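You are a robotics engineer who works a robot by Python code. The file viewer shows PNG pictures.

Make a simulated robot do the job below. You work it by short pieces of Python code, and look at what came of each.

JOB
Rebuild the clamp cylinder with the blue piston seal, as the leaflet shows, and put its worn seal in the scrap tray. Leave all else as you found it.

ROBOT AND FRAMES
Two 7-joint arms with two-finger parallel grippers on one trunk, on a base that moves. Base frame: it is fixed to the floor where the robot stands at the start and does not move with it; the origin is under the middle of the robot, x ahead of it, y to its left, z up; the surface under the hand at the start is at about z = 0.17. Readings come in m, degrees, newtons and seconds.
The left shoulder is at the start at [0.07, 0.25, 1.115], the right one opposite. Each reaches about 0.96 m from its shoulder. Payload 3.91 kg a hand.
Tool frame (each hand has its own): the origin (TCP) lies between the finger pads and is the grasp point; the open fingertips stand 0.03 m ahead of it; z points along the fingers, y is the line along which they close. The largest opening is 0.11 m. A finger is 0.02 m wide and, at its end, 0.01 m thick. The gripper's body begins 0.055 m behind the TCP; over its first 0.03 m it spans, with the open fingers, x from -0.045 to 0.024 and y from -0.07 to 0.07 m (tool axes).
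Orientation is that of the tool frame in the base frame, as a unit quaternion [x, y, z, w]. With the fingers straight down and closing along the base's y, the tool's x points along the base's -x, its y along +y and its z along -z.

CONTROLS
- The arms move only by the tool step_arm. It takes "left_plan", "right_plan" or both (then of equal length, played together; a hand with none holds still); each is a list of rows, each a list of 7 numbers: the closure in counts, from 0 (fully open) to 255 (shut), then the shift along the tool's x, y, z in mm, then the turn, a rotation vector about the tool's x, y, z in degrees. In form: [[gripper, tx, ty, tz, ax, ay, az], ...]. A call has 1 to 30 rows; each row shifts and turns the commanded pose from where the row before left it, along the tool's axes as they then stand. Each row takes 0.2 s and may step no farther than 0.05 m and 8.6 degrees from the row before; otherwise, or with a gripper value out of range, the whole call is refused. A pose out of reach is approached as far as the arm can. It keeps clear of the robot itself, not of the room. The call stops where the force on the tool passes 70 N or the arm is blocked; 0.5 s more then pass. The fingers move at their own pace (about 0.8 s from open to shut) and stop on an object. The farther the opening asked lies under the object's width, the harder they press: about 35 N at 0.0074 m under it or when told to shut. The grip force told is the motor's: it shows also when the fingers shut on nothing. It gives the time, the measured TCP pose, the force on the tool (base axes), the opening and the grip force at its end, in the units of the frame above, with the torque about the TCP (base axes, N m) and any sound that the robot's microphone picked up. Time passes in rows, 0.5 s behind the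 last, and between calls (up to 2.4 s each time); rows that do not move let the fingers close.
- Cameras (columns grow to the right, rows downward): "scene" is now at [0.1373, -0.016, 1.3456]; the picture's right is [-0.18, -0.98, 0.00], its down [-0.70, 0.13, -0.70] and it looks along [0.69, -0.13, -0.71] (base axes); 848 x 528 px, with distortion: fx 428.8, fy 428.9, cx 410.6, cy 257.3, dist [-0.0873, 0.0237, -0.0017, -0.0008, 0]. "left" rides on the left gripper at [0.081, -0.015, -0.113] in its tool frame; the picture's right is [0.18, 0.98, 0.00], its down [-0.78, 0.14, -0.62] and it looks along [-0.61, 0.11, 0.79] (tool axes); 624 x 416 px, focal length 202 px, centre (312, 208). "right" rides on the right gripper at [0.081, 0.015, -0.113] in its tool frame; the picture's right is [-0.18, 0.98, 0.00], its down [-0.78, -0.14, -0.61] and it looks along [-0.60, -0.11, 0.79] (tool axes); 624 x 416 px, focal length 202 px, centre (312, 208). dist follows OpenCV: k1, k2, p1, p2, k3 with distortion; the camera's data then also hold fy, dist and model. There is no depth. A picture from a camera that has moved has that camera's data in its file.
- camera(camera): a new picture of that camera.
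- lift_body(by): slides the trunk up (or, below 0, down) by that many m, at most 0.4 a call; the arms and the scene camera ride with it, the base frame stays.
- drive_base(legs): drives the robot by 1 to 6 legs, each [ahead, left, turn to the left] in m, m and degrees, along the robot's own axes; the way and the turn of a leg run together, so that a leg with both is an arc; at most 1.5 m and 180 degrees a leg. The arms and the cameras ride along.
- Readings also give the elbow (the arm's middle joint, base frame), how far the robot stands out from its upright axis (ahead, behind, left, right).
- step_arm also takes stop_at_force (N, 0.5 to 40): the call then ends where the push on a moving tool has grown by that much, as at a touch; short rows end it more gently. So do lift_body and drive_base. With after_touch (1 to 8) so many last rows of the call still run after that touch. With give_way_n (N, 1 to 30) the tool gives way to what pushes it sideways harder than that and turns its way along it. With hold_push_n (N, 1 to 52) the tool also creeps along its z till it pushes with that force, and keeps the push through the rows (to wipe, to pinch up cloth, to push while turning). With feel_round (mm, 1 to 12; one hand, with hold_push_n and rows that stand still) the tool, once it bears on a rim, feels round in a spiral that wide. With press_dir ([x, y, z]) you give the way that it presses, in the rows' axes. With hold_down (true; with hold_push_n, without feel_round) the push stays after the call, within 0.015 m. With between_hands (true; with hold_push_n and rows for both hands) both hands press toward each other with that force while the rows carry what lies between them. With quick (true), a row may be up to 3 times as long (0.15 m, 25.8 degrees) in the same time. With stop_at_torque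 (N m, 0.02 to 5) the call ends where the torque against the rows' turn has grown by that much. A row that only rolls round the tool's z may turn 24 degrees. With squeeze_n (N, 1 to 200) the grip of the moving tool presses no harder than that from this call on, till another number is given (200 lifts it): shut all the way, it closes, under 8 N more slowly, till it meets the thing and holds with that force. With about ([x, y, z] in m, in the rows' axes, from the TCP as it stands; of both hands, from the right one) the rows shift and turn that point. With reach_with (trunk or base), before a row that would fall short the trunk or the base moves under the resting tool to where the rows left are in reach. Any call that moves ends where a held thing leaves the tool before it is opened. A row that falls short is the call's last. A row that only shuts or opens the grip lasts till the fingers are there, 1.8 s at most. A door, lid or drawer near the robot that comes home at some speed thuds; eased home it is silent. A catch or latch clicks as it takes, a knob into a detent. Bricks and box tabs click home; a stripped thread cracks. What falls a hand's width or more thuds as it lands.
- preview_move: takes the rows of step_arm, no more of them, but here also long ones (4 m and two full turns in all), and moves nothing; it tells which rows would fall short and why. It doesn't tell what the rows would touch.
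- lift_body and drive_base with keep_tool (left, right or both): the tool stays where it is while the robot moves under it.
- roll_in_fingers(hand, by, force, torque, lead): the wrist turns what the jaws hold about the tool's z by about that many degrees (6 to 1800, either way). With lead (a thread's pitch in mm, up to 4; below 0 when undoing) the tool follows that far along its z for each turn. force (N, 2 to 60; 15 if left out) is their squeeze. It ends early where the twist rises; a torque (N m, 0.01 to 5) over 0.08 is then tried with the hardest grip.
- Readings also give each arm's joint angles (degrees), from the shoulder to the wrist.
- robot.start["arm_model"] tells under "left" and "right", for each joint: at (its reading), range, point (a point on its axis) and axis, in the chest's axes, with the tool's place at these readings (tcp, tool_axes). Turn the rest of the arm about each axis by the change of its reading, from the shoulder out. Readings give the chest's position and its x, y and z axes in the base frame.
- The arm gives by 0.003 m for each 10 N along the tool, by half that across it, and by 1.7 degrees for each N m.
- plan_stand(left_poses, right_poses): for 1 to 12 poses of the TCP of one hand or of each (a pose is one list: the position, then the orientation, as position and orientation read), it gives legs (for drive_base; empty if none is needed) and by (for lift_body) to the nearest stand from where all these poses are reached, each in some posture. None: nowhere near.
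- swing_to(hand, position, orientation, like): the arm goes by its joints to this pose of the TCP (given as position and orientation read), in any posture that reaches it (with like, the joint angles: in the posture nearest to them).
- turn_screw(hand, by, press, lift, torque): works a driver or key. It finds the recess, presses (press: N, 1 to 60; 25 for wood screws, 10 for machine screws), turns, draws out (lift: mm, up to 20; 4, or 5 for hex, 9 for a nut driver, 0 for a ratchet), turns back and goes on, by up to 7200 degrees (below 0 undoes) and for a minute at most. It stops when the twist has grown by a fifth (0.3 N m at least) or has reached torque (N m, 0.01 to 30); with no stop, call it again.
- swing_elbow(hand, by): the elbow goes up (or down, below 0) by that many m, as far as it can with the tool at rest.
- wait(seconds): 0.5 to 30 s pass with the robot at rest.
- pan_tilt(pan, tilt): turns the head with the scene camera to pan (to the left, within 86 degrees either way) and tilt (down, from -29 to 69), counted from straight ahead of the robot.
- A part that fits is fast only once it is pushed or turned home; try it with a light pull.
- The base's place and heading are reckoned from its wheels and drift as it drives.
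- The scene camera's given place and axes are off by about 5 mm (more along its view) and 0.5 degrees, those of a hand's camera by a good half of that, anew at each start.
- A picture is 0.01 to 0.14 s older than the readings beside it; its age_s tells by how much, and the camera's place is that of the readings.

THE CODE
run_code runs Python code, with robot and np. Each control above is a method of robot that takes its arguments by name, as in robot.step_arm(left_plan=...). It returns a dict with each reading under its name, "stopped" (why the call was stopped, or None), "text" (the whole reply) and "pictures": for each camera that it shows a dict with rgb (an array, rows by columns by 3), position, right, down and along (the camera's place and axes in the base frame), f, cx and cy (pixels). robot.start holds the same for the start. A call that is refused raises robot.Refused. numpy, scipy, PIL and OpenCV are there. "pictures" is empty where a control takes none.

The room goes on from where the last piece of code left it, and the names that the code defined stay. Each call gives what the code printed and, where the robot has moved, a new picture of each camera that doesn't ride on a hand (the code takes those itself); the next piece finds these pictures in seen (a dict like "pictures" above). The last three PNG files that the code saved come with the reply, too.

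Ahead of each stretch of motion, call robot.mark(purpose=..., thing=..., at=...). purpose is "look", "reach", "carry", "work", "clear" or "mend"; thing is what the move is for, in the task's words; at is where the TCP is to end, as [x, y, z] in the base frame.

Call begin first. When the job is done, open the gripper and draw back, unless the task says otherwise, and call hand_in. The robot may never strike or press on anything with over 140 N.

Request:
begin()

```text
The code runs in /workdir/runs/start0.
time: 0.0
left_position: [0.4846, 0.1235, 0.9807]
left_orientation: [0.0, 1.0, 0.0, 0.0]
left_ft_force: [0.4, -0.6, -0.5]
left_ft_torque: [-0.01, 0.0, 0.0]
left_finger_gap: 0.1102
left_grip_force: 0.0
left_joint angles: [71.6, 32.5, -59.0, 117.6, 85.0, -115.3, 79.7]
left_elbow: [0.404, 0.4499, 1.0175]
right_position: [0.4625, -0.306, 1.0306]
right_orientation: [0.001, 1.0, 0.0, 0.0]
right_ft_force: [0.1, 0.7, -0.6]
right_ft_torque: [0.02, -0.01, 0.01]
right_finger_gap: 0.1101
right_grip_force: 0.0
right_joint angles: [72.6, 59.8, -50.4, 122.6, -84.2, 115.2, -118.9]
right_elbow: [0.2802, -0.5904, 1.0618]
trunk travel left (down, up): [-0.55, 0.39]
robot x, y, heading: [0.0016, 0.0022, -0.1]
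stands out: [0.531, 0.29, 0.532, 0.672]
chest position: [0.0043, -0.0012, 1.1145]
chest axes: [[1.0, 0.0, -0.0036], [0.0, 1.0, 0.0007], [0.0036, -0.0007, 1.0]]
head pan, tilt: [-10.3, 45.1]
at 0 s; pictures: scene
```

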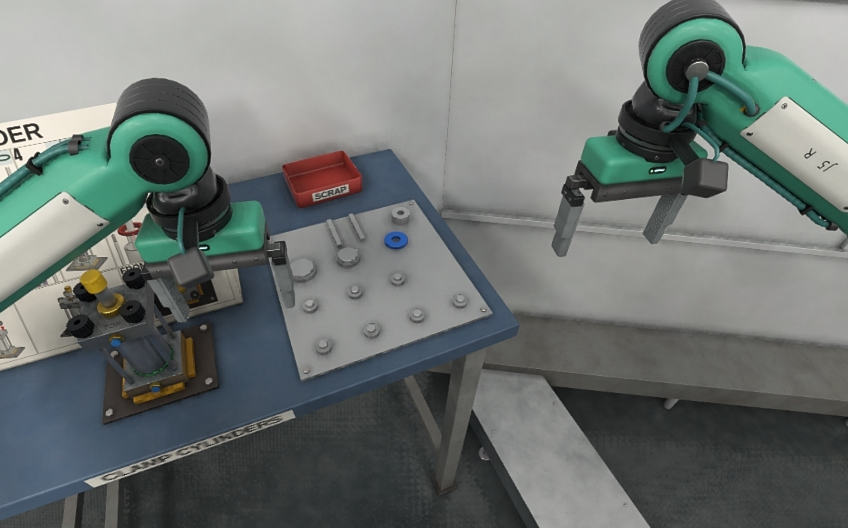

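```python
from PIL import Image
import cv2, json
print(robot.start.keys())
def save(p,name,scale=1,crop=None):
    im=Image.fromarray(p['rgb'])
    if crop: im=im.crop(crop)
    if scale!=1: im=im.resize((int(im.width*scale),int(im.height*scale)),Image.LANCZOS)
    im.save(name)
P={}
for c in ['scene','left','right']:
    r=robot.camera(camera=c)
    p=r['pictures'][c]; P[c]=p
    print(c,{k:v for k,v in p.items() if k!='rgb'})
    save(p,c+'.png',2)
print(robot.start['arm_model'])
```

```text
dict_keys(['stopped', 'text', 'time', 'left_position', 'left_orientation', 'left_ft_force', 'left_ft_torque', 'left_finger_gap', 'left_grip_force', 'left_joint angles', 'left_elbow', 'right_position', 'right_orientation', 'right_ft_force', 'right_ft_torque', 'right_finger_gap', 'right_grip_force', 'right_joint angles', 'right_elbow', 'trunk travel left (down, up)', 'robot x, y, heading', 'stands out', 'chest position', 'chest axes', 'head pan, tilt', 'pictures', 'arm_model'])
scene {'position': array([ 0.1373, -0.016 ,  1.3456]), 'right': array([-0.1795, -0.9838,  0.    ]), 'down': array([-0.6993,  0.1276, -0.7033]), 'along': array([ 0.6919, -0.1262, -0.7109]), 'f': 428.8, 'cx': 410.6, 'cy': 257.3, 'fy': 428.9, 'dist': array([-0.0873,  0.0237, -0.0017, -0.0008,  0.    ]), 'model': 'radial', 'age_s': 0.051}
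left {'position': array([0.4045, 0.1096, 1.0919]), 'right': array([-1.791e-01,  9.839e-01, -4.000e-04]), 'down': array([0.7752, 0.1414, 0.6157]), 'along': array([ 0.6058,  0.1099, -0.788 ]), 'f': 202.5, 'cx': 312.0, 'cy': 208.0, 'age_s': 0.054}
right {'position': array([ 0.3816, -0.2901,  1.1438]), 'right': array([1.784e-01, 9.840e-01, 6.000e-04]), 'down': array([ 0.7767, -0.1413,  0.6139]), 'along': array([ 0.6041, -0.1091, -0.7894]), 'f': 202.5, 'cx': 312.0, 'cy': 208.0, 'age_s': 0.045}
{'left': {'at': [71.63, 32.55, -59.02, 117.64, 85.0, -115.27, 79.72], 'range': [[-66.0, 170.0], [-23.0, 147.0], [-147.0, 147.0], [2.0, 144.0], [-164.0, 164.0], [-115.0, 115.0], [-172.0, 172.0]], 'point': [[0.066, 0.1752, 0.0004], [0.066, 0.2508, 0.0004], [0.1621, 0.3153, -0.0312], [0.3983, 0.4515, -0.0979], [0.4369, 0.349, -0.0487], [0.4768, 0.1252, 0.0591], [0.4772, 0.1251, 0.0041]], 'axis': [[0.0, -1.0, 0.0007], [0.3117, 0.0007, 0.9502], [-0.8009, -0.5378, 0.2631], [-0.0041, -0.4345, -0.9007], [-0.1588, 0.8895, -0.4284], [-0.9839, -0.1786, -0.0061], [-0.0063, 0.0006, 1.0]], 'slides': [False, False, False, False, False, False, False], 'tcp': [0.478, 0.125, -0.1309], 'tool_axes': [[-1.0, -0.0002, -0.0063], [-0.0002, 1.0, -0.0006], [0.0063, -0.0006, -1.0]]}, 'right': {'at': [72.57, 59.76, -50.36, 122.59, -84.23, 115.16, -118.95], 'range': [[-66.0, 170.0], [-23.0, 147.0], [-147.0, 147.0], [2.0, 144.0], [-164.0, 164.0], [-115.0, 115.0], [-172.0, 172.0]], 'point': [[0.066, -0.1736, 0.0007], [0.066, -0.2492, 0.0007], [0.1237, -0.3529, -0.0171], [0.2749, -0.5871, -0.0504], [0.3434, -0.5036, 0.0021], [0.453, -0.3043, 0.1096], [0.4533, -0.3043, 0.0546]], 'axis': [[0.0, -1.0, 0.0007], [-0.2962, -0.0007, -0.9551], [0.481, -0.8641, -0.1485], [-0.2984, -0.3207, 0.899], [0.4354, 0.7924, 0.4272], [-0.875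, 0.4841, -0.006], [0.0064, -0.0008, -1.0]], 'slides': [False, False, False, False, False, False, False], 'tcp': [0.4542, -0.3044, -0.0804], 'tool_axes': [[-1.0, 0.0001, -0.0064], [0.0001, 1.0, -0.0008], [0.0064, -0.0008, -1.0]]}}
at 0 s; pictures: scene.png, left.png, right.png
```

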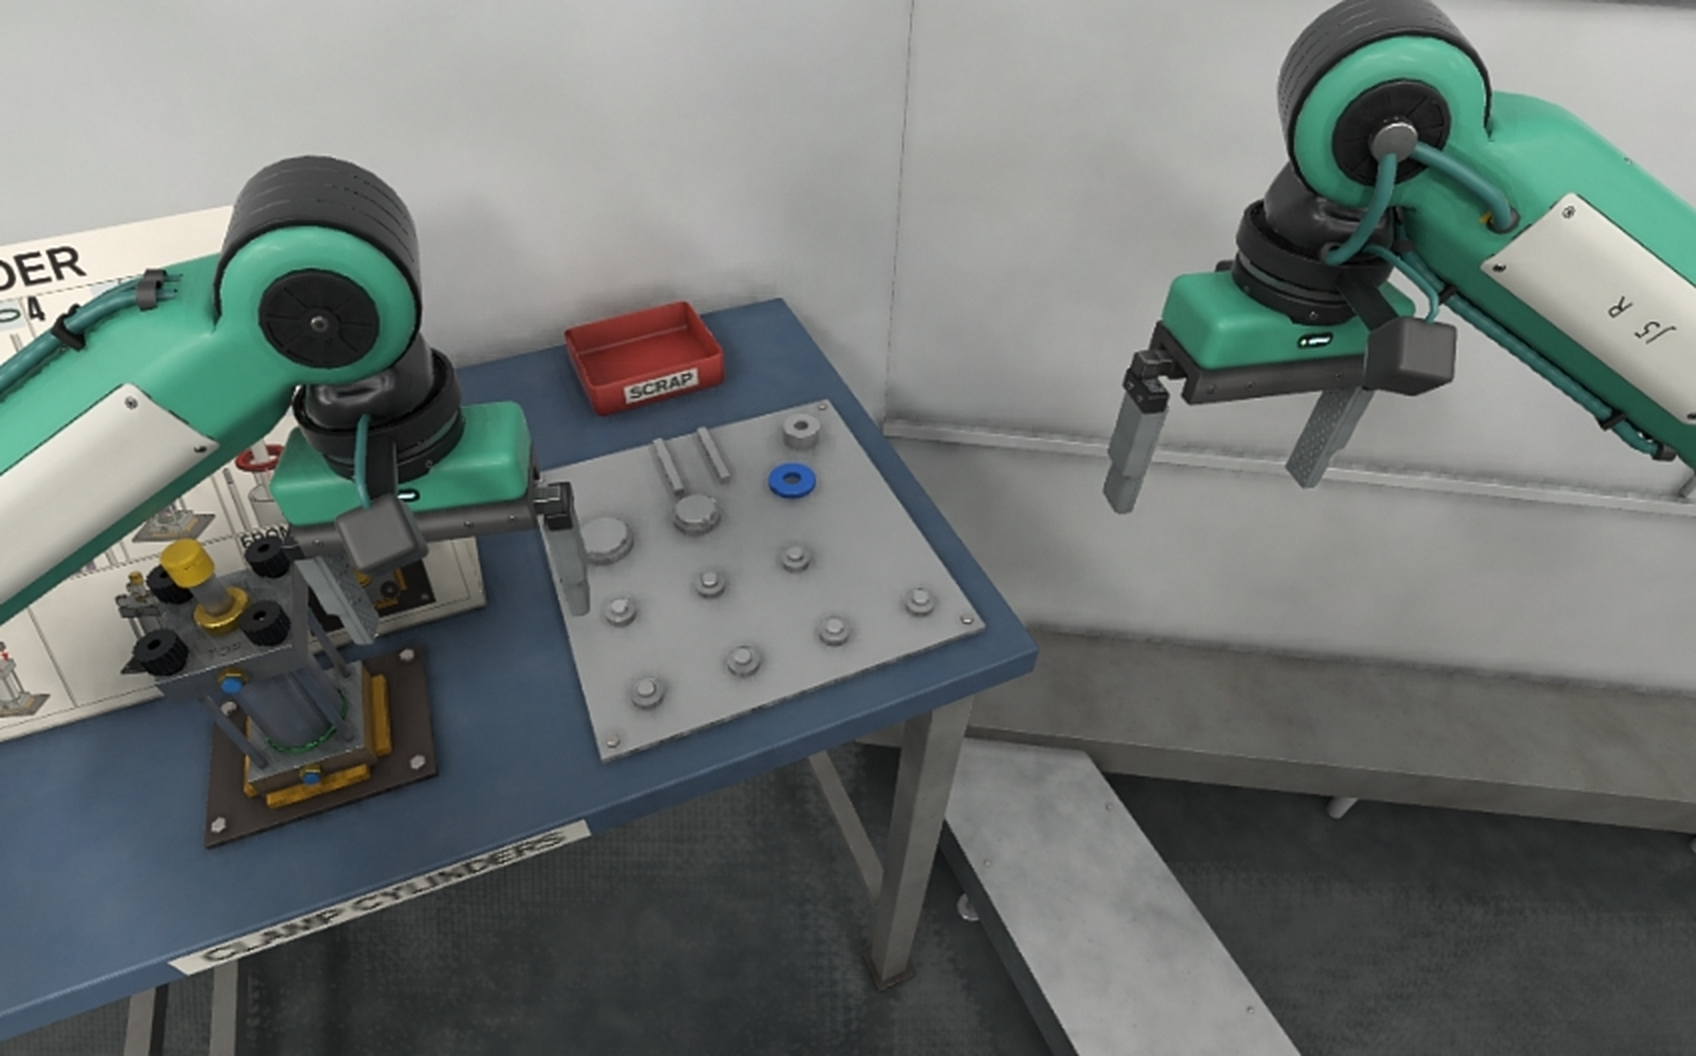

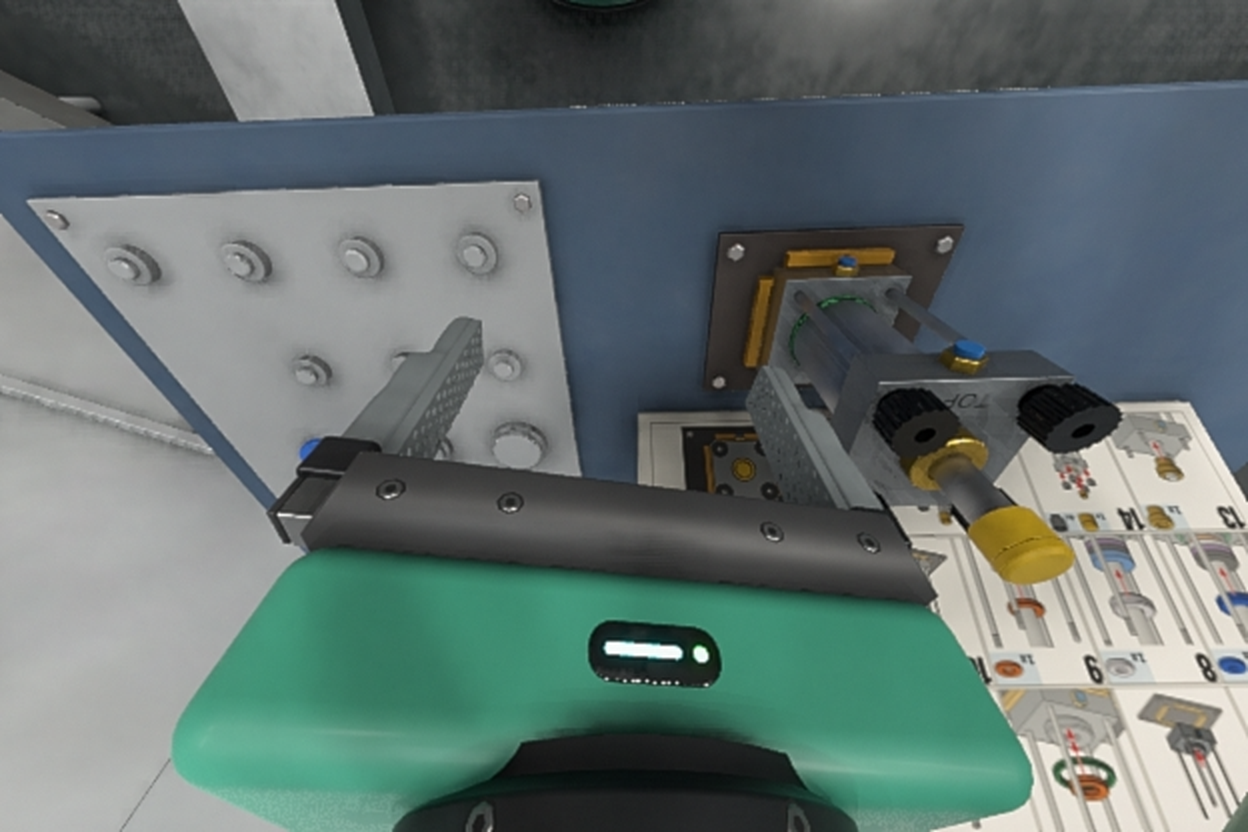

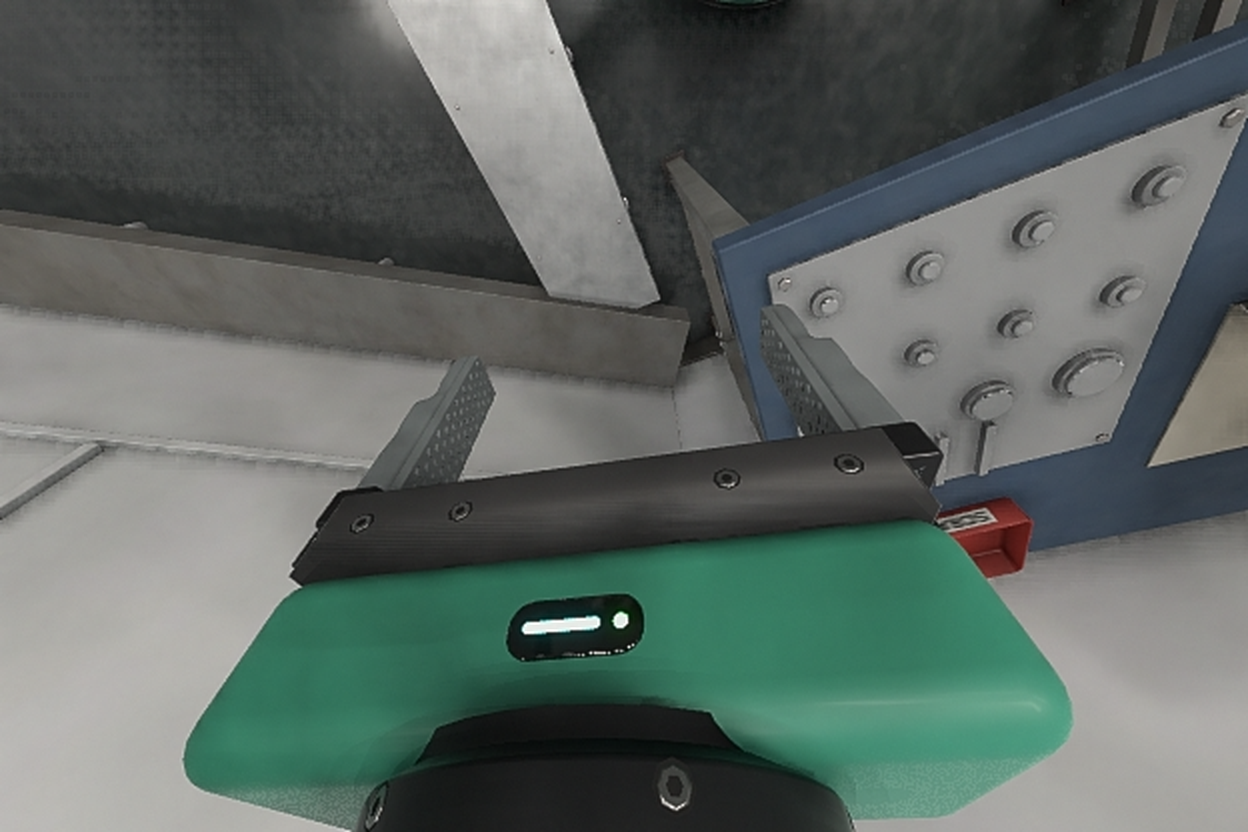

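```python
robot.mark(purpose="look",thing="leaflet",at=[0.4846,0.1235,0.9807])
r=robot.pan_tilt(pan=28,tilt=40)
print(r['text'])
p=robot.camera(camera='scene')['pictures']['scene']; save(p,'scene.png',2)
```

```text
time: 1.4
left_position: [0.4847, 0.123, 0.9809]
left_orientation: [0.0, 1.0, 0.001, 0.0]
left_ft_force: [0.5, -0.3, 0.9]
left_ft_torque: [-0.02, 0.02, 0.03]
left_finger_gap: 0.1102
left_grip_force: 0.1
left_joint angles: [71.7, 32.4, -59.0, 117.6, 85.1, -115.3, 79.8]
left_elbow: [0.4044, 0.4475, 1.0163]
right_position: [0.4626, -0.3057, 1.0306]
right_orientation: [0.001, 1.0, 0.001, -0.001]
right_ft_force: [0.3, 0.0, 0.0]
right_ft_torque: [0.03, 0.03, 0.02]
right_finger_gap: 0.1101
right_grip_force: 0.2
right_joint angles: [72.6, 59.7, -50.4, 122.6, -84.2, 115.2, -118.9]
right_elbow: [0.2802, -0.5904, 1.0618]
trunk travel left (down, up): [-0.55, 0.39]
robot x, y, heading: [0.0016, 0.0022, -0.1]
stands out: [0.531, 0.29, 0.531, 0.672]
chest position: [0.0043, -0.0012, 1.1145]
chest axes: [[1.0, 0.0, -0.0036], [0.0, 1.0, 0.0007], [0.0036, -0.0007, 1.0]]
head pan, tilt: [28.1, 39.9]
at 1 s; pictures: scene, scene.png
```

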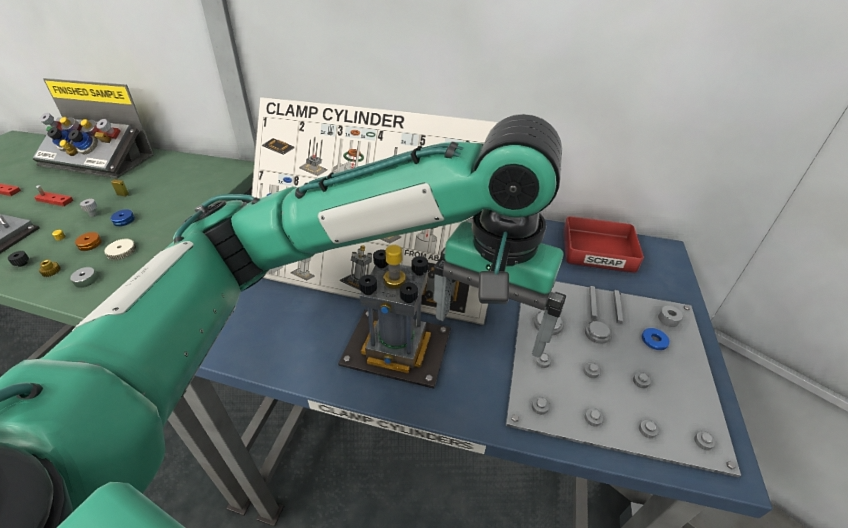

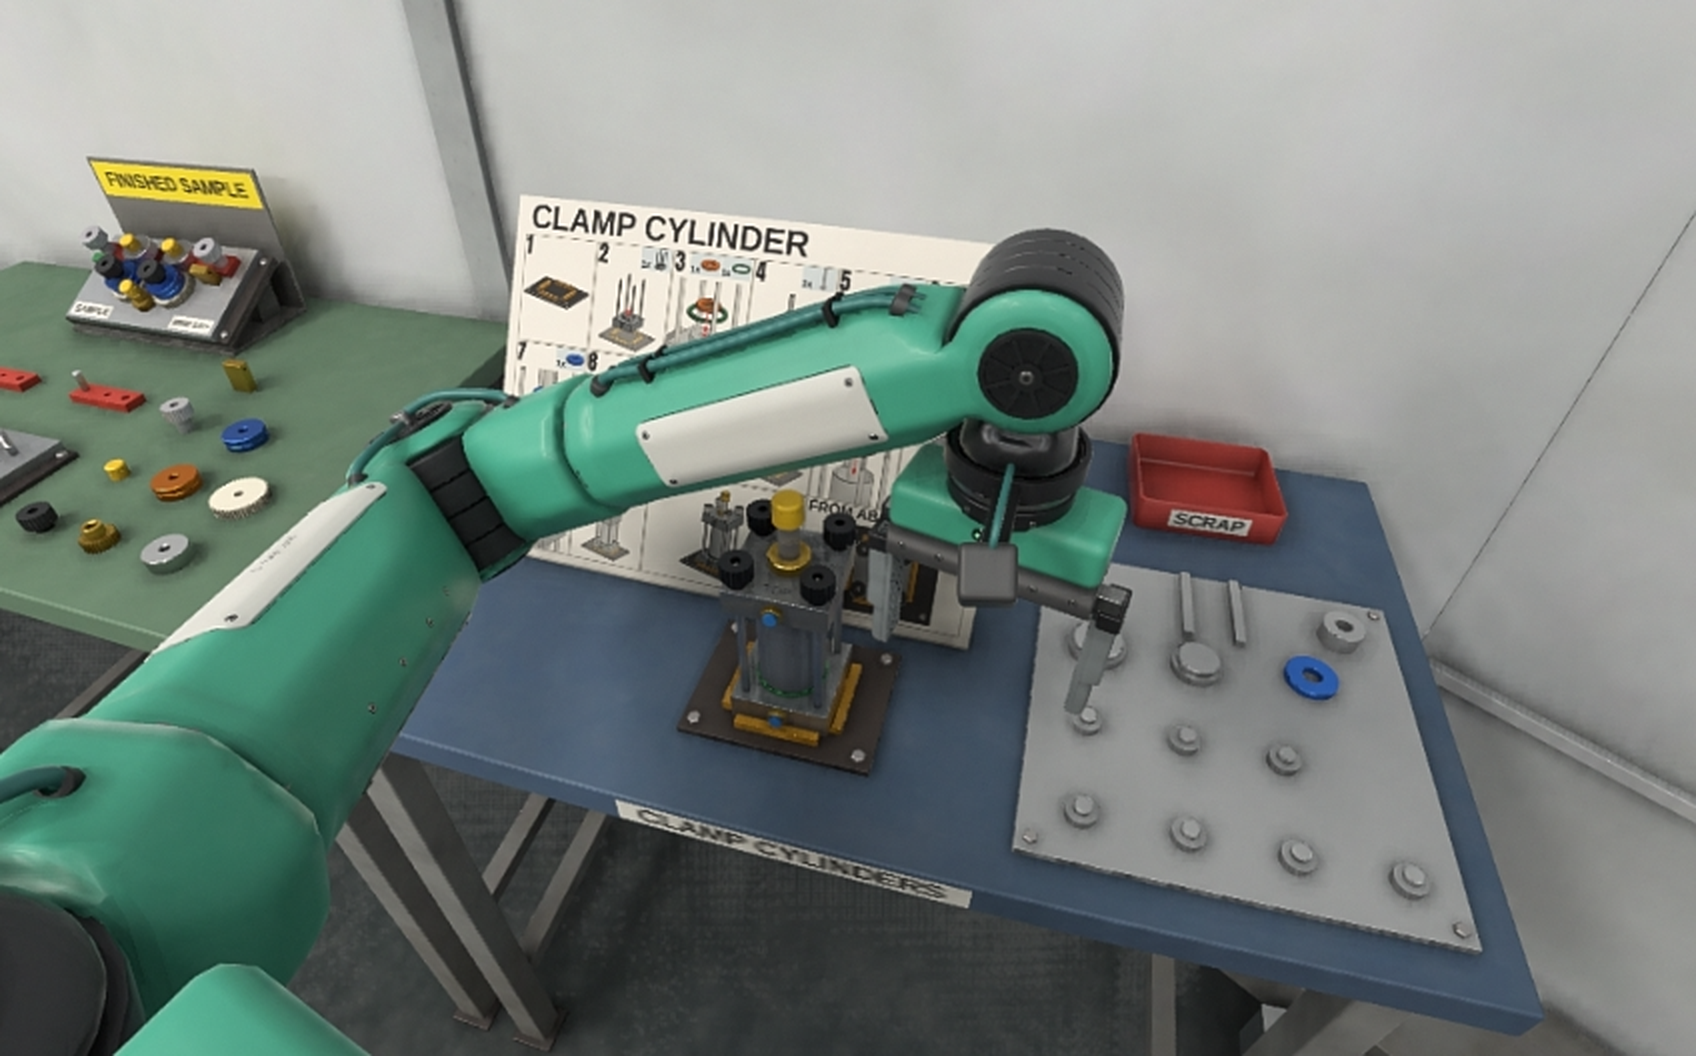

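```python
from scipy.spatial.transform import Rotation as Rot
np.set_printoptions(precision=4,suppress=True,linewidth=150)
def K(p): return np.array([[p['f'],0,p['cx']],[0,p.get('fy',p['f']),p['cy']],[0,0,1.]])
def D(p): return np.array(p.get('dist',np.zeros(5)),float)
def Rc(p): return np.array([p['right'],p['down'],p['along']],float)
def ray(p,uv):
    n=cv2.undistortPointsIter(np.array([[uv]],float),K(p),D(p),None,None,(3,50,1e-9))[0,0]
    d=Rc(p).T@np.array([n[0],n[1],1]); return np.array(p['position'],float),d/np.linalg.norm(d)
def onz(p,uv,z):
    o,d=ray(p,uv); return o+d*(z-o[2])/d[2]
def proj(p,X):
    X=np.atleast_2d(np.array(X,float)); c=(X-p['position'])@Rc(p).T
    return cv2.projectPoints(c,np.zeros(3),np.zeros(3),K(p),D(p))[0][:,0].squeeze()
def tri(*obs):
    A=np.zeros((3,3));b=np.zeros(3);rs=[]
    for p,uv in obs:
        o,d=ray(p,uv);M=np.eye(3)-np.outer(d,d);A+=M;b+=M@o;rs.append((o,M))
    X=np.linalg.solve(A,b); return X,[round(1000*np.linalg.norm(M@(X-o)),1) for o,M in rs]
S0=P['scene'];L0=P['left'];R0=P['right'];S1=p
h=lambda u,v:((u-.5)/2,(v-.5)/2)
print('board FL bolt',tri((S0,h(613,742)),(L0,h(521,202)),(R0,h(1231,118)),(S1,h(1030,835))))
print('board FR bolt',tri((S0,h(967,620)),(L0,h(55,217)),(R0,h(785,284)),(S1,h(1460,929))))
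print('plate FL bolt',tri((S0,h(218,824)),(L0,h(945,244)),(S1,h(693,717))))
print('plate FR bolt',tri((S0,h(418,762)),(L0,h(736,252)),(S1,h(858,755))))
print('plate BR bolt',tri((S0,h(407,655)),(L0,h(718,382)),(S1,h(886,659))))
print('cap top',tri((S0,h(183,553)),(L0,h(1035,560)),(S1,h(788,499))))
print('nut FL',tri((S0,h(157,649)),(L0,h(1082,431)),(S1,h(735,563))))
print('nut FR',tri((S0,h(264,618)),(L0,h(925,435)),(S1,h(817,579))))
print('leaflet BR',tri((S0,h(486,603)),(L0,h(638,413)),(S1,h(968,648))))
```

```text
board FL bolt (array([0.4517, 0.0625, 0.8414]), [np.float64(8.4), np.float64(6.9), np.float64(4.0), np.float64(7.9)])
board FR bolt (array([ 0.506 , -0.1951,  0.8438]), [np.float64(6.1), np.float64(6.3), np.float64(4.5), np.float64(8.3)])
plate FL bolt (array([0.4363, 0.3218, 0.8227]), [np.float64(8.5), np.float64(2.5), np.float64(8.2)])
plate FR bolt (array([0.4643, 0.1951, 0.822 ]), [np.float64(8.9), np.float64(3.3), np.float64(7.1)])
plate BR bolt (array([0.5554, 0.2137, 0.8268]), [np.float64(9.2), np.float64(6.0), np.float64(7.1)])
cap top (array([0.4925, 0.262 , 1.0163]), [np.float64(7.2), np.float64(3.7), np.float64(5.5)])
nut FL (array([0.4619, 0.2862, 0.9782]), [np.float64(7.5), np.float64(5.8), np.float64(7.5)])
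nut FR (array([0.4726, 0.231 , 0.9797]), [np.float64(6.8), np.float64(5.7), np.float64(6.8)])
leaflet BR (array([0.5686, 0.1508, 0.8603]), [np.float64(6.2), np.float64(7.3), np.float64(6.2)])
at 1 s; pictures: none, as the robot has not moved
```

```python
print({k:v for k,v in S1.items() if k!='rgb'})
pts={'bFL':[(613,742),(521,202),(1231,118),(1030,835)],'bFR':[(967,620),(55,217),(785,284),(1460,929)],'pFL':[(218,824),(945,244),None,(693,717)],'pFR':[(418,762),(736,252),None,(858,755)]}
cs=[S0,L0,R0,S1]
for k,v in pts.items():
    print(k,[onz(c,h(*u),0.83) if u else None for c,u in zip(cs,v)])
    if v[2]: print('  LR',tri((L0,h(*v[1])),(R0,h(*v[2]))))
    print('  S0L',tri((L0,h(*v[1])),(S0,h(*v[0]))),'S1L',tri((L0,h(*v[1])),(S1,h(*v[3]))))
```

```text
{'position': array([0.1324, 0.0403, 1.3534]), 'right': array([ 0.4703, -0.8825, -0.0023]), 'down': array([-0.5689, -0.3012, -0.7653]), 'along': array([ 0.6747,  0.3612, -0.6437]), 'f': 428.8, 'cx': 410.6, 'cy': 257.3, 'fy': 428.9, 'dist': array([-0.0873,  0.0237, -0.0017, -0.0008,  0.    ]), 'model': 'radial', 'age_s': 0.04}
bFL [array([0.4519, 0.0701, 0.83  ]), array([0.4612, 0.0587, 0.83  ]), array([0.4572, 0.0813, 0.83  ]), array([0.454, 0.056, 0.83 ])]
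  LR (array([0.4554, 0.0621, 0.8466]), [np.float64(2.1), np.float64(2.1)])
  S0L (array([0.4554, 0.0648, 0.8338]), [np.float64(7.0), np.float64(7.0)]) S1L (array([0.4644, 0.056 , 0.8137]), [np.float64(0.5), np.float64(0.5)])
bFR [array([ 0.5094, -0.1958,  0.83  ]), array([ 0.5187, -0.2129,  0.83  ]), array([ 0.5149, -0.1864,  0.83  ]), array([ 0.512 , -0.2089,  0.83  ])]
  LR (array([ 0.5097, -0.1917,  0.8466]), [np.float64(1.7), np.float64(1.7)])
  S0L (array([ 0.5086, -0.1947,  0.8402]), [np.float64(5.6), np.float64(5.6)]) S1L (array([ 0.5163, -0.2111,  0.8289]), [np.float64(3.0), np.float64(3.0)])
pFL [array([0.432 , 0.3267, 0.83  ]), array([0.4379, 0.3161, 0.83  ]), None, array([0.4298, 0.3088, 0.83  ])]
  S0L (array([0.4414, 0.3359, 0.8102]), [np.float64(3.4), np.float64(3.4)]) S1L (array([0.4365, 0.3161, 0.8238]), [np.float64(4.2), np.float64(4.2)])
pFR [array([0.458 , 0.2009, 0.83  ]), array([0.4655, 0.1912, 0.83  ]), None, array([0.4577, 0.1855, 0.83  ])]
  S0L (array([0.4677, 0.2013, 0.8154]), [np.float64(5.6), np.float64(5.6)]) S1L (array([0.4688, 0.1932, 0.8135]), [np.float64(3.0), np.float64(3.0)])
at 1 s; pictures: none, as the robot has not moved
```

```python
import time
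print('leaf BR',onz(L0,h(638,413),0.82),onz(S1,h(968,648),0.82),onz(S0,h(486,603),0.82))
print('leaf BL',onz(L0,h(1188,402),0.82), 'S1 bottom edge',onz(S1,h(535,557),0.82),onz(S0,h(0,740),0.82))
print('R0 beige',onz(R0,h(1148,466),0.82),onz(R0,h(1243,306),0.82))
for z in (1.0,1.05,1.1,1.15): print('top',z,onz(S1,h(521,196),z),onz(S1,h(990,243),z),onz(S0,h(0,247),z),onz(S0,h(230,207),z))
print('table corners',onz(S1,h(1541,1015),0.82),onz(S1,h(1366,484),0.82),onz(S1,h(400,735),0.82))
print('tray',onz(S1,h(1205,480),0.83))
save(L0,'a.png',5,(480,190,624,416))
Image.open('a.png').rotate(180).save('a.png')
save(S1,'b.png',4,(240,90,500,330))
```

```text
leaf BR [0.6078 0.1581 0.82  ] [0.5983 0.1541 0.82  ] [0.6    0.1699 0.82  ]
leaf BL [0.5148 0.604  0.82  ] S1 bottom edge [0.5146 0.5449 0.82  ] [0.5289 0.5154 0.82  ]
R0 beige [0.8034 0.2297 0.82  ] [0.6067 0.195  0.82  ]
top 1.0 [0.856  0.8328 1.    ] [0.9746 0.2906 1.    ] [0.9408 0.593  1.    ] [0.9747 0.3983 1.    ]
top 1.05 [0.7537 0.7207 1.05  ] [0.8554 0.2552 1.05  ] [0.8246 0.5049 1.05  ] [0.8535 0.3384 1.05  ]
top 1.1 [0.6513 0.6086 1.1   ] [0.7363 0.2198 1.1   ] [0.7083 0.4168 1.1   ] [0.7324 0.2784 1.1   ]
top 1.15 [0.5489 0.4964 1.15  ] [0.6171 0.1844 1.15  ] [0.5921 0.3287 1.15  ] [0.6112 0.2185 1.15  ]
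table corners [ 0.4827 -0.2573  0.82  ] [ 1.001  -0.1395  0.82  ] [0.3139 0.4996 0.82  ]
tray [0.9112 0.0163 0.83  ]
at 1 s; pictures: a.png, b.png
```

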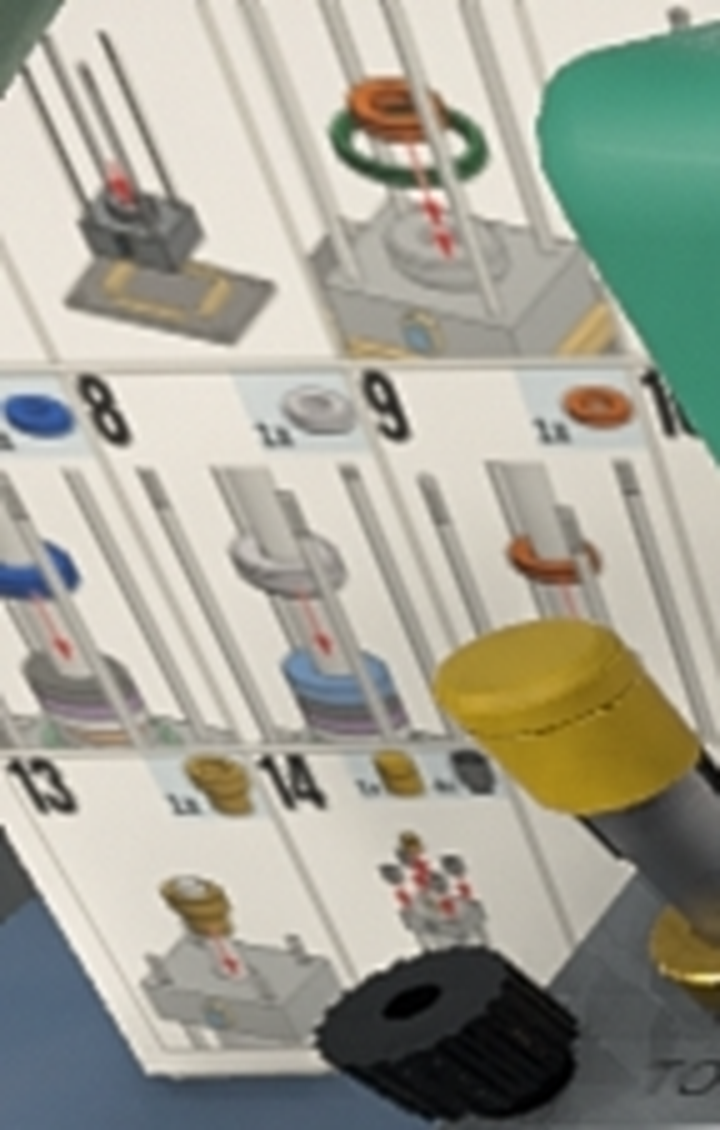

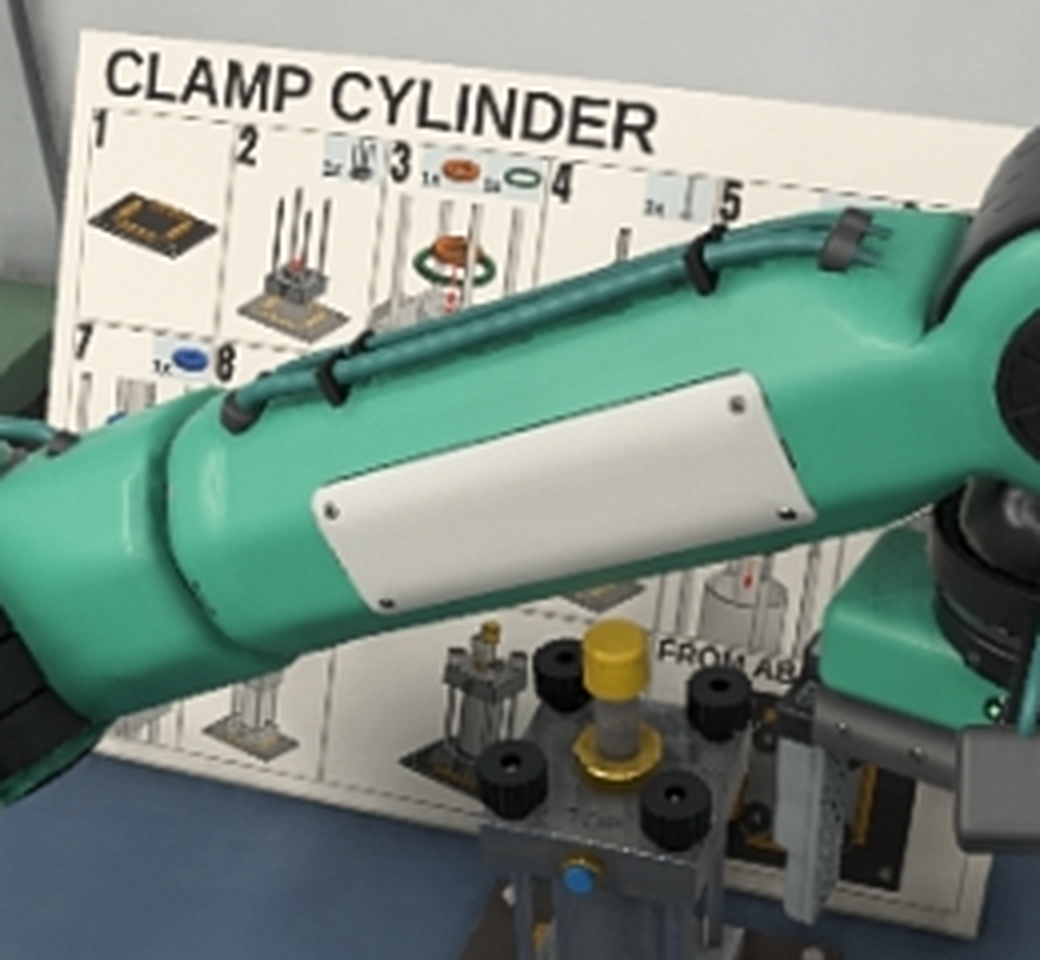

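```python
from scipy.spatial.transform import Slerp
ST={'last':r}
def pose(hand,r=None):
    r=r or ST['last']; return np.array(r[hand+'_position'],float),Rot.from_quat(r[hand+'_orientation'])
CMD={'left':pose('left'),'right':pose('right')}
GR={'left':0,'right':0}
def Rdown(yaw,pitch=0,roll=0):
    # fingers down, camera on the robot's side; yaw about base z; pitch>0 leans the fingers forward
    return Rot.from_euler('z',yaw,degrees=True)*Rot.from_euler('y',-pitch,degrees=True)*Rot.from_euler('x',roll,degrees=True)*Rot.from_quat([0,1,0,0])
def dense(P0,R0_,wps,blend):
    Ps=[np.array(P0,float)]+[np.array(w[0],float) for w in wps]; Rs=[R0_]
    for w in wps: Rs.append(w[1] if len(w)>1 and w[1] is not None else Rs[-1])
    sl=Slerp(np.arange(len(Rs)),Rot.concatenate(Rs))
    n=len(Ps)-1; L=[np.linalg.norm(Ps[i+1]-Ps[i]) for i in range(n)]
    bl=blend if hasattr(blend,'__len__') else [blend]*(n-1)
    fa=[0]*n; fb=[0]*n
    for i in range(n-1):
        fb[i]=min(0.5,bl[i]/max(L[i],1e-6)); fa[i+1]=min(0.5,bl[i]/max(L[i+1],1e-6))
    pts=[];ts=[]
    for i in range(n):
        for s in np.linspace(fa[i],1-fb[i],40):
            pts.append(Ps[i]+(Ps[i+1]-Ps[i])*s); ts.append(i+s)
        if i<n-1:
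            A=Ps[i]+(Ps[i+1]-Ps[i])*(1-fb[i]);B=Ps[i+1];C=B+(Ps[i+2]-B)*fa[i+1]
            for s in np.linspace(0,1,30)[1:-1]:
                pts.append((1-s)**2*A+2*s*(1-s)*B+s*s*C); ts.append((1-s)**2*(i+1-fb[i])+2*s*(1-s)*(i+1)+s*s*(i+1+fa[i+1]))
    return np.array(pts),np.array(ts),sl
def path(P0,R0_,wps,v=0.04,w=7.5,blend=0.04,nmin=2,ease=True):
    pts,ts,sl=dense(P0,R0_,wps,blend); ts=np.clip(ts,0,len(wps)); Rs=sl(ts)
    dp=np.linalg.norm(np.diff(pts,axis=0),axis=1)/v; da=np.degrees((Rs[:-1].inv()*Rs[1:]).magnitude())/w
    s=np.r_[0,np.cumsum(np.maximum(np.maximum(dp,da),1e-9))]
    n=max(nmin,int(np.ceil(s[-1]+(2 if ease else 0))))
    wt=np.ones(n)
    if ease and n>=4: wt[0]=0.35;wt[1]=0.75;wt[-1]=0.3;wt[-2]=0.7
    q=np.cumsum(wt)/wt.sum()*s[-1]
    Pq=np.array([np.interp(q,s,pts[:,k]) for k in range(3)]).T; Rq=sl(np.clip(np.interp(q,s,ts),0,len(wps)))
    return [(Pq[i],Rq[i]) for i in range(n)]
def torows(P0,R0_,poses,g):
    rows=[];Pp,Rp=np.array(P0),R0_
    gs=g if hasattr(g,'__len__') else [g]*len(poses)
    for (Pn,Rn),gi in zip(poses,gs):
        rows.append([float(gi)]+[float(x) for x in 1000*Rp.inv().apply(Pn-Pp)]+[float(x) for x in (Rp.inv()*Rn).as_rotvec(degrees=True)]); Pp,Rp=Pn,Rn
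    return rows
def show(r,hand):
    Pm,Rm=pose(hand,r); zt=Rm.apply([0,0,1]); yt=Rm.apply([0,1,0])
    print('t',r['time'],'stopped',r['stopped'],'| pos',Pm,'z',zt,'yaw %.1f'%np.degrees(np.arctan2(-yt[0],yt[1])),'| F',r[hand+'_ft_force'],'T',r[hand+'_ft_torque'],'gap',r[hand+'_finger_gap'],'grip',r[hand+'_grip_force'],'| J',r[hand+'_joint angles'],'elbow',r[hand+'_elbow'],'chest z',r['chest position'][2])
    known=('time','left_','right_','trunk','robot x','stands','chest','head pan')
    for l in r['text'].split('\n'):
        if l and not l.startswith(known): print('   >>',l)
def preview(hand,wps,**k):
    ps=path(*CMD[hand],wps,**k); rows=torows(*CMD[hand],ps,GR[hand]); print(len(rows),'rows')
    print(robot.preview_move(**{hand+'_plan':rows[:30]})['text'])
preview('left',[((0.34,0.15,0.99),None),((0.27,0.52,0.97),Rdown(0,15))],blend=0.08)
```

```text
15 rows
left hand would fall short: row 6, 7, 8, 9, 10, 11, 12, 13, 14, 15 (row 6: joint 4 at its end (1 is at the shoulder); short by 0.025 m and 2.0 degrees; another posture of the arm reaches the last pose; with reach_with the robot looks for a place from which the rows are in reach)
at 1 s; pictures: scene
```

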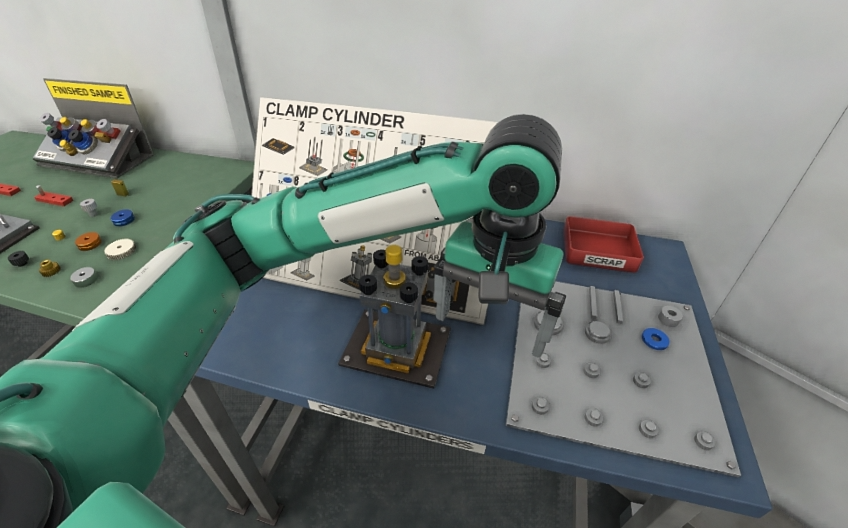

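```python
AM=robot.start['arm_model']
def fk(hand,q):
    m=AM[hand]; R=np.eye(3); t=np.zeros(3); pts=[]
    for i in range(7):
        a=np.array(m['axis'][i]);a/=np.linalg.norm(a);pt=np.array(m['point'][i])
        pts.append(R@pt+t)
        Ri=Rot.from_rotvec(a*np.radians(q[i]-m['at'][i])).as_matrix(); ti=pt-Ri@pt
        t=R@ti+t; R=R@Ri
    return R@np.array(m['tcp'])+t, R@np.array(m['tool_axes']).T, np.array(pts)
X,Rm,pts=fk('right',AM['right']['at']); print(X,np.linalg.norm(pts[3]-pts[1]),np.linalg.norm(pts[5]-pts[3]),np.linalg.norm(X-pts[5]))
preview('left',[((0.40,0.15,1.05),Rdown(0,15)),((0.38,0.35,1.06),Rdown(10,30)),((0.25,0.62,1.0),Rdown(30,30))],blend=0.08)
preview('left',[((0.37,0.14,0.97),Rdown(0,10)),((0.36,0.33,0.9),Rdown(10,20)),((0.22,0.60,0.92),Rdown(30,20))],blend=0.08)
q=Rdown(12).as_quat().tolist()
T=[[0.495,0.26,0.87],[0.495,0.26,1.17],[0.72,-0.08,0.84],[0.52,-0.15,0.84],[0.48,0.02,0.84],[0.9,0.016,0.9]]
for hand in ('left','right'):
    print(robot.plan_stand(**{hand+'_poses':[t+q for t in T]})['text'])
```

```text
[ 0.4542 -0.3044 -0.0804] 0.400533182145999 0.3705340065365121 0.19000381575115802
18 rows
left hand would fall short: row 7, 8, 9, 10, 11, 12, 13, 14, 15 (row 7: joint 4 at its end (1 is at the shoulder); short by 0.036 m and 3.0 degrees; another posture of the arm reaches the last pose; with reach_with the robot looks for a place from which the rows are in reach)
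18 rows
left hand would fall short: row 5, 6, 7, 8, 9, 10, 11, 12, 13, 14, 15, 17 (row 5: joint 4 at its end (1 is at the shoulder); short by 0.016 m and 2.0 degrees; another posture of the arm reaches the last pose; with reach_with the robot looks for a place from which the rows are in reach)
legs: [[0.15, -0.075, 0.0], [0.0, 0.0, -15.0]]
by: 0.1
legs: [[0.225, 0.15, 0.0]]
by: 0.1
at 1 s; pictures: scene
```

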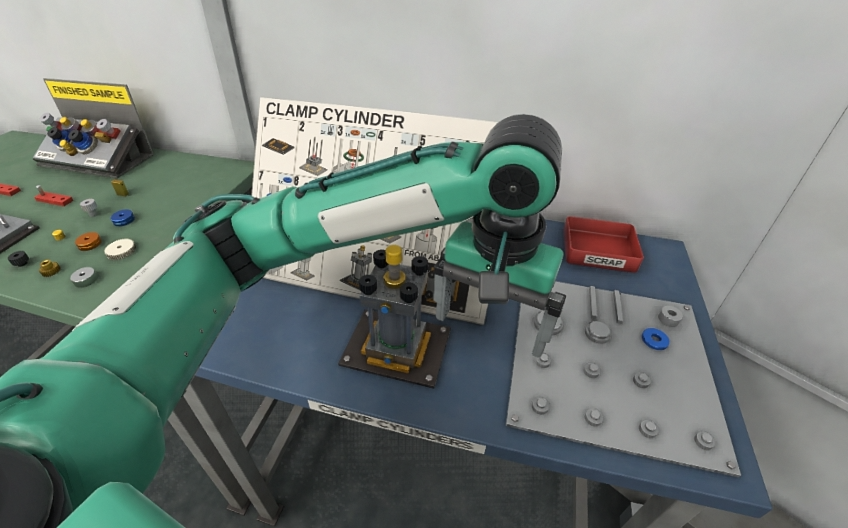

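```python
preview('left',[((0.44,0.125,1.07),Rdown(0,8)),((0.44,0.36,1.08),Rdown(15,12)),((0.25,0.64,1.0),Rdown(40,12))],blend=0.06)
preview('left',[((0.385,0.13,0.98),Rdown(0,0)),((0.375,0.36,0.97),Rdown(10,0)),((0.22,0.62,0.97),Rdown(35,0))],blend=0.06)
```

```text
19 rows
every row is in reach
18 rows
every row is in reach
at 1 s; pictures: scene
```

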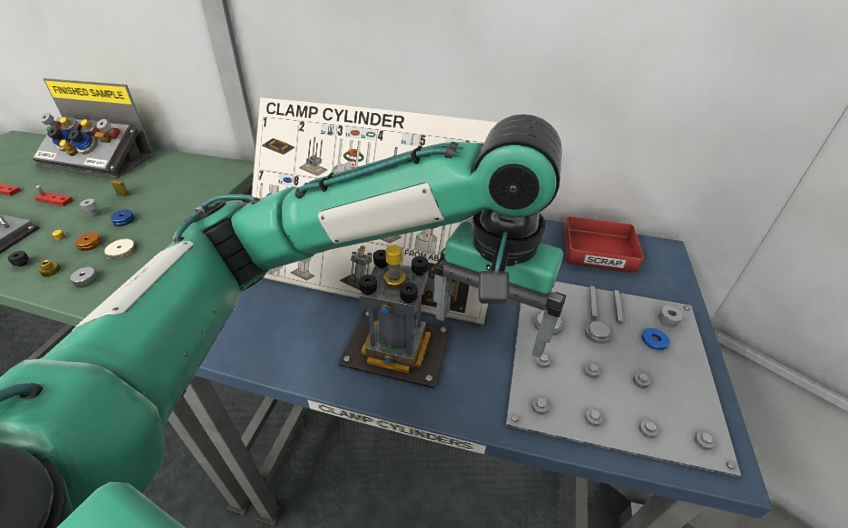

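```python
def run(hand,poses,g=None,verbose=True,**kw):
    g=GR[hand] if g is None else g
    rows=torows(*CMD[hand],poses,g)
    i=0
    while i<len(rows):
        r=robot.step_arm(**{hand+'_plan':rows[i:i+30]},**kw); ST['last']=r; GR[hand]=rows[min(i+30,len(rows))-1][0]
        i+=30
        if r['stopped']: break
    if r['stopped'] or 'hold_push_n' in kw or 'give_way_n' in kw: CMD[hand]=pose(hand,r)
    else: CMD[hand]=poses[-1]
    if verbose: show(r,hand); print('   meas-cmd mm',1000*(pose(hand,r)[0]-poses[-1][0]),'deg',(pose(hand,r)[1]*poses[-1][1].inv()).as_rotvec(degrees=True))
    return r
def go(hand,wps,g=None,v=0.04,w=7.5,blend=0.04,nmin=2,ease=True,**kw):
    return run(hand,path(*CMD[hand],wps,v=v,w=w,blend=blend,nmin=nmin,ease=ease),g,**kw)
LOG=[]
def snap(c,name=None,scale=2):
    r=robot.camera(camera=c); p=dict(r['pictures'][c]); p['cam']=c; p['state']={k:v for k,v in ST['last'].items() if k not in('pictures','text')}; LOG.append(p); p['id']=len(LOG)-1
    if name: save(p,name,scale)
    return p
robot.mark(purpose="look",thing="leaflet",at=[0.25,0.64,1.0])
r=go('left',[((0.44,0.125,1.07),Rdown(0,8)),((0.44,0.36,1.08),Rdown(15,12)),((0.25,0.64,1.0),Rdown(40,12))],blend=0.06)
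print(r['pictures'].keys())
S2=snap('scene'); save(S2,'b.png',5,(240,90,500,330)); L1=snap('left','left.png')
```

```text
t 6.2 stopped None | pos [0.2508 0.6432 0.9994] z [ 0.1552  0.1263 -0.9798] yaw 39.9 | F [-0.1, 0.2, 0.7] T [-0.02, 0.01, 0.02] gap 0.1102 grip 0.1 | J [96.0, 124.6, -80.6, 123.1, 87.8, -94.5, 37.6] elbow [-0.1415, 0.5911, 1.096] chest z 1.1156
   >> left joints allow a turn about the tool's z of: [210.0, -130.0]
   meas-cmd mm [ 0.8  3.2 -0.6] deg [-0.4205  0.2438 -0.0512]
dict_keys([])
at 6 s; pictures: scene, b.png, left.png
```

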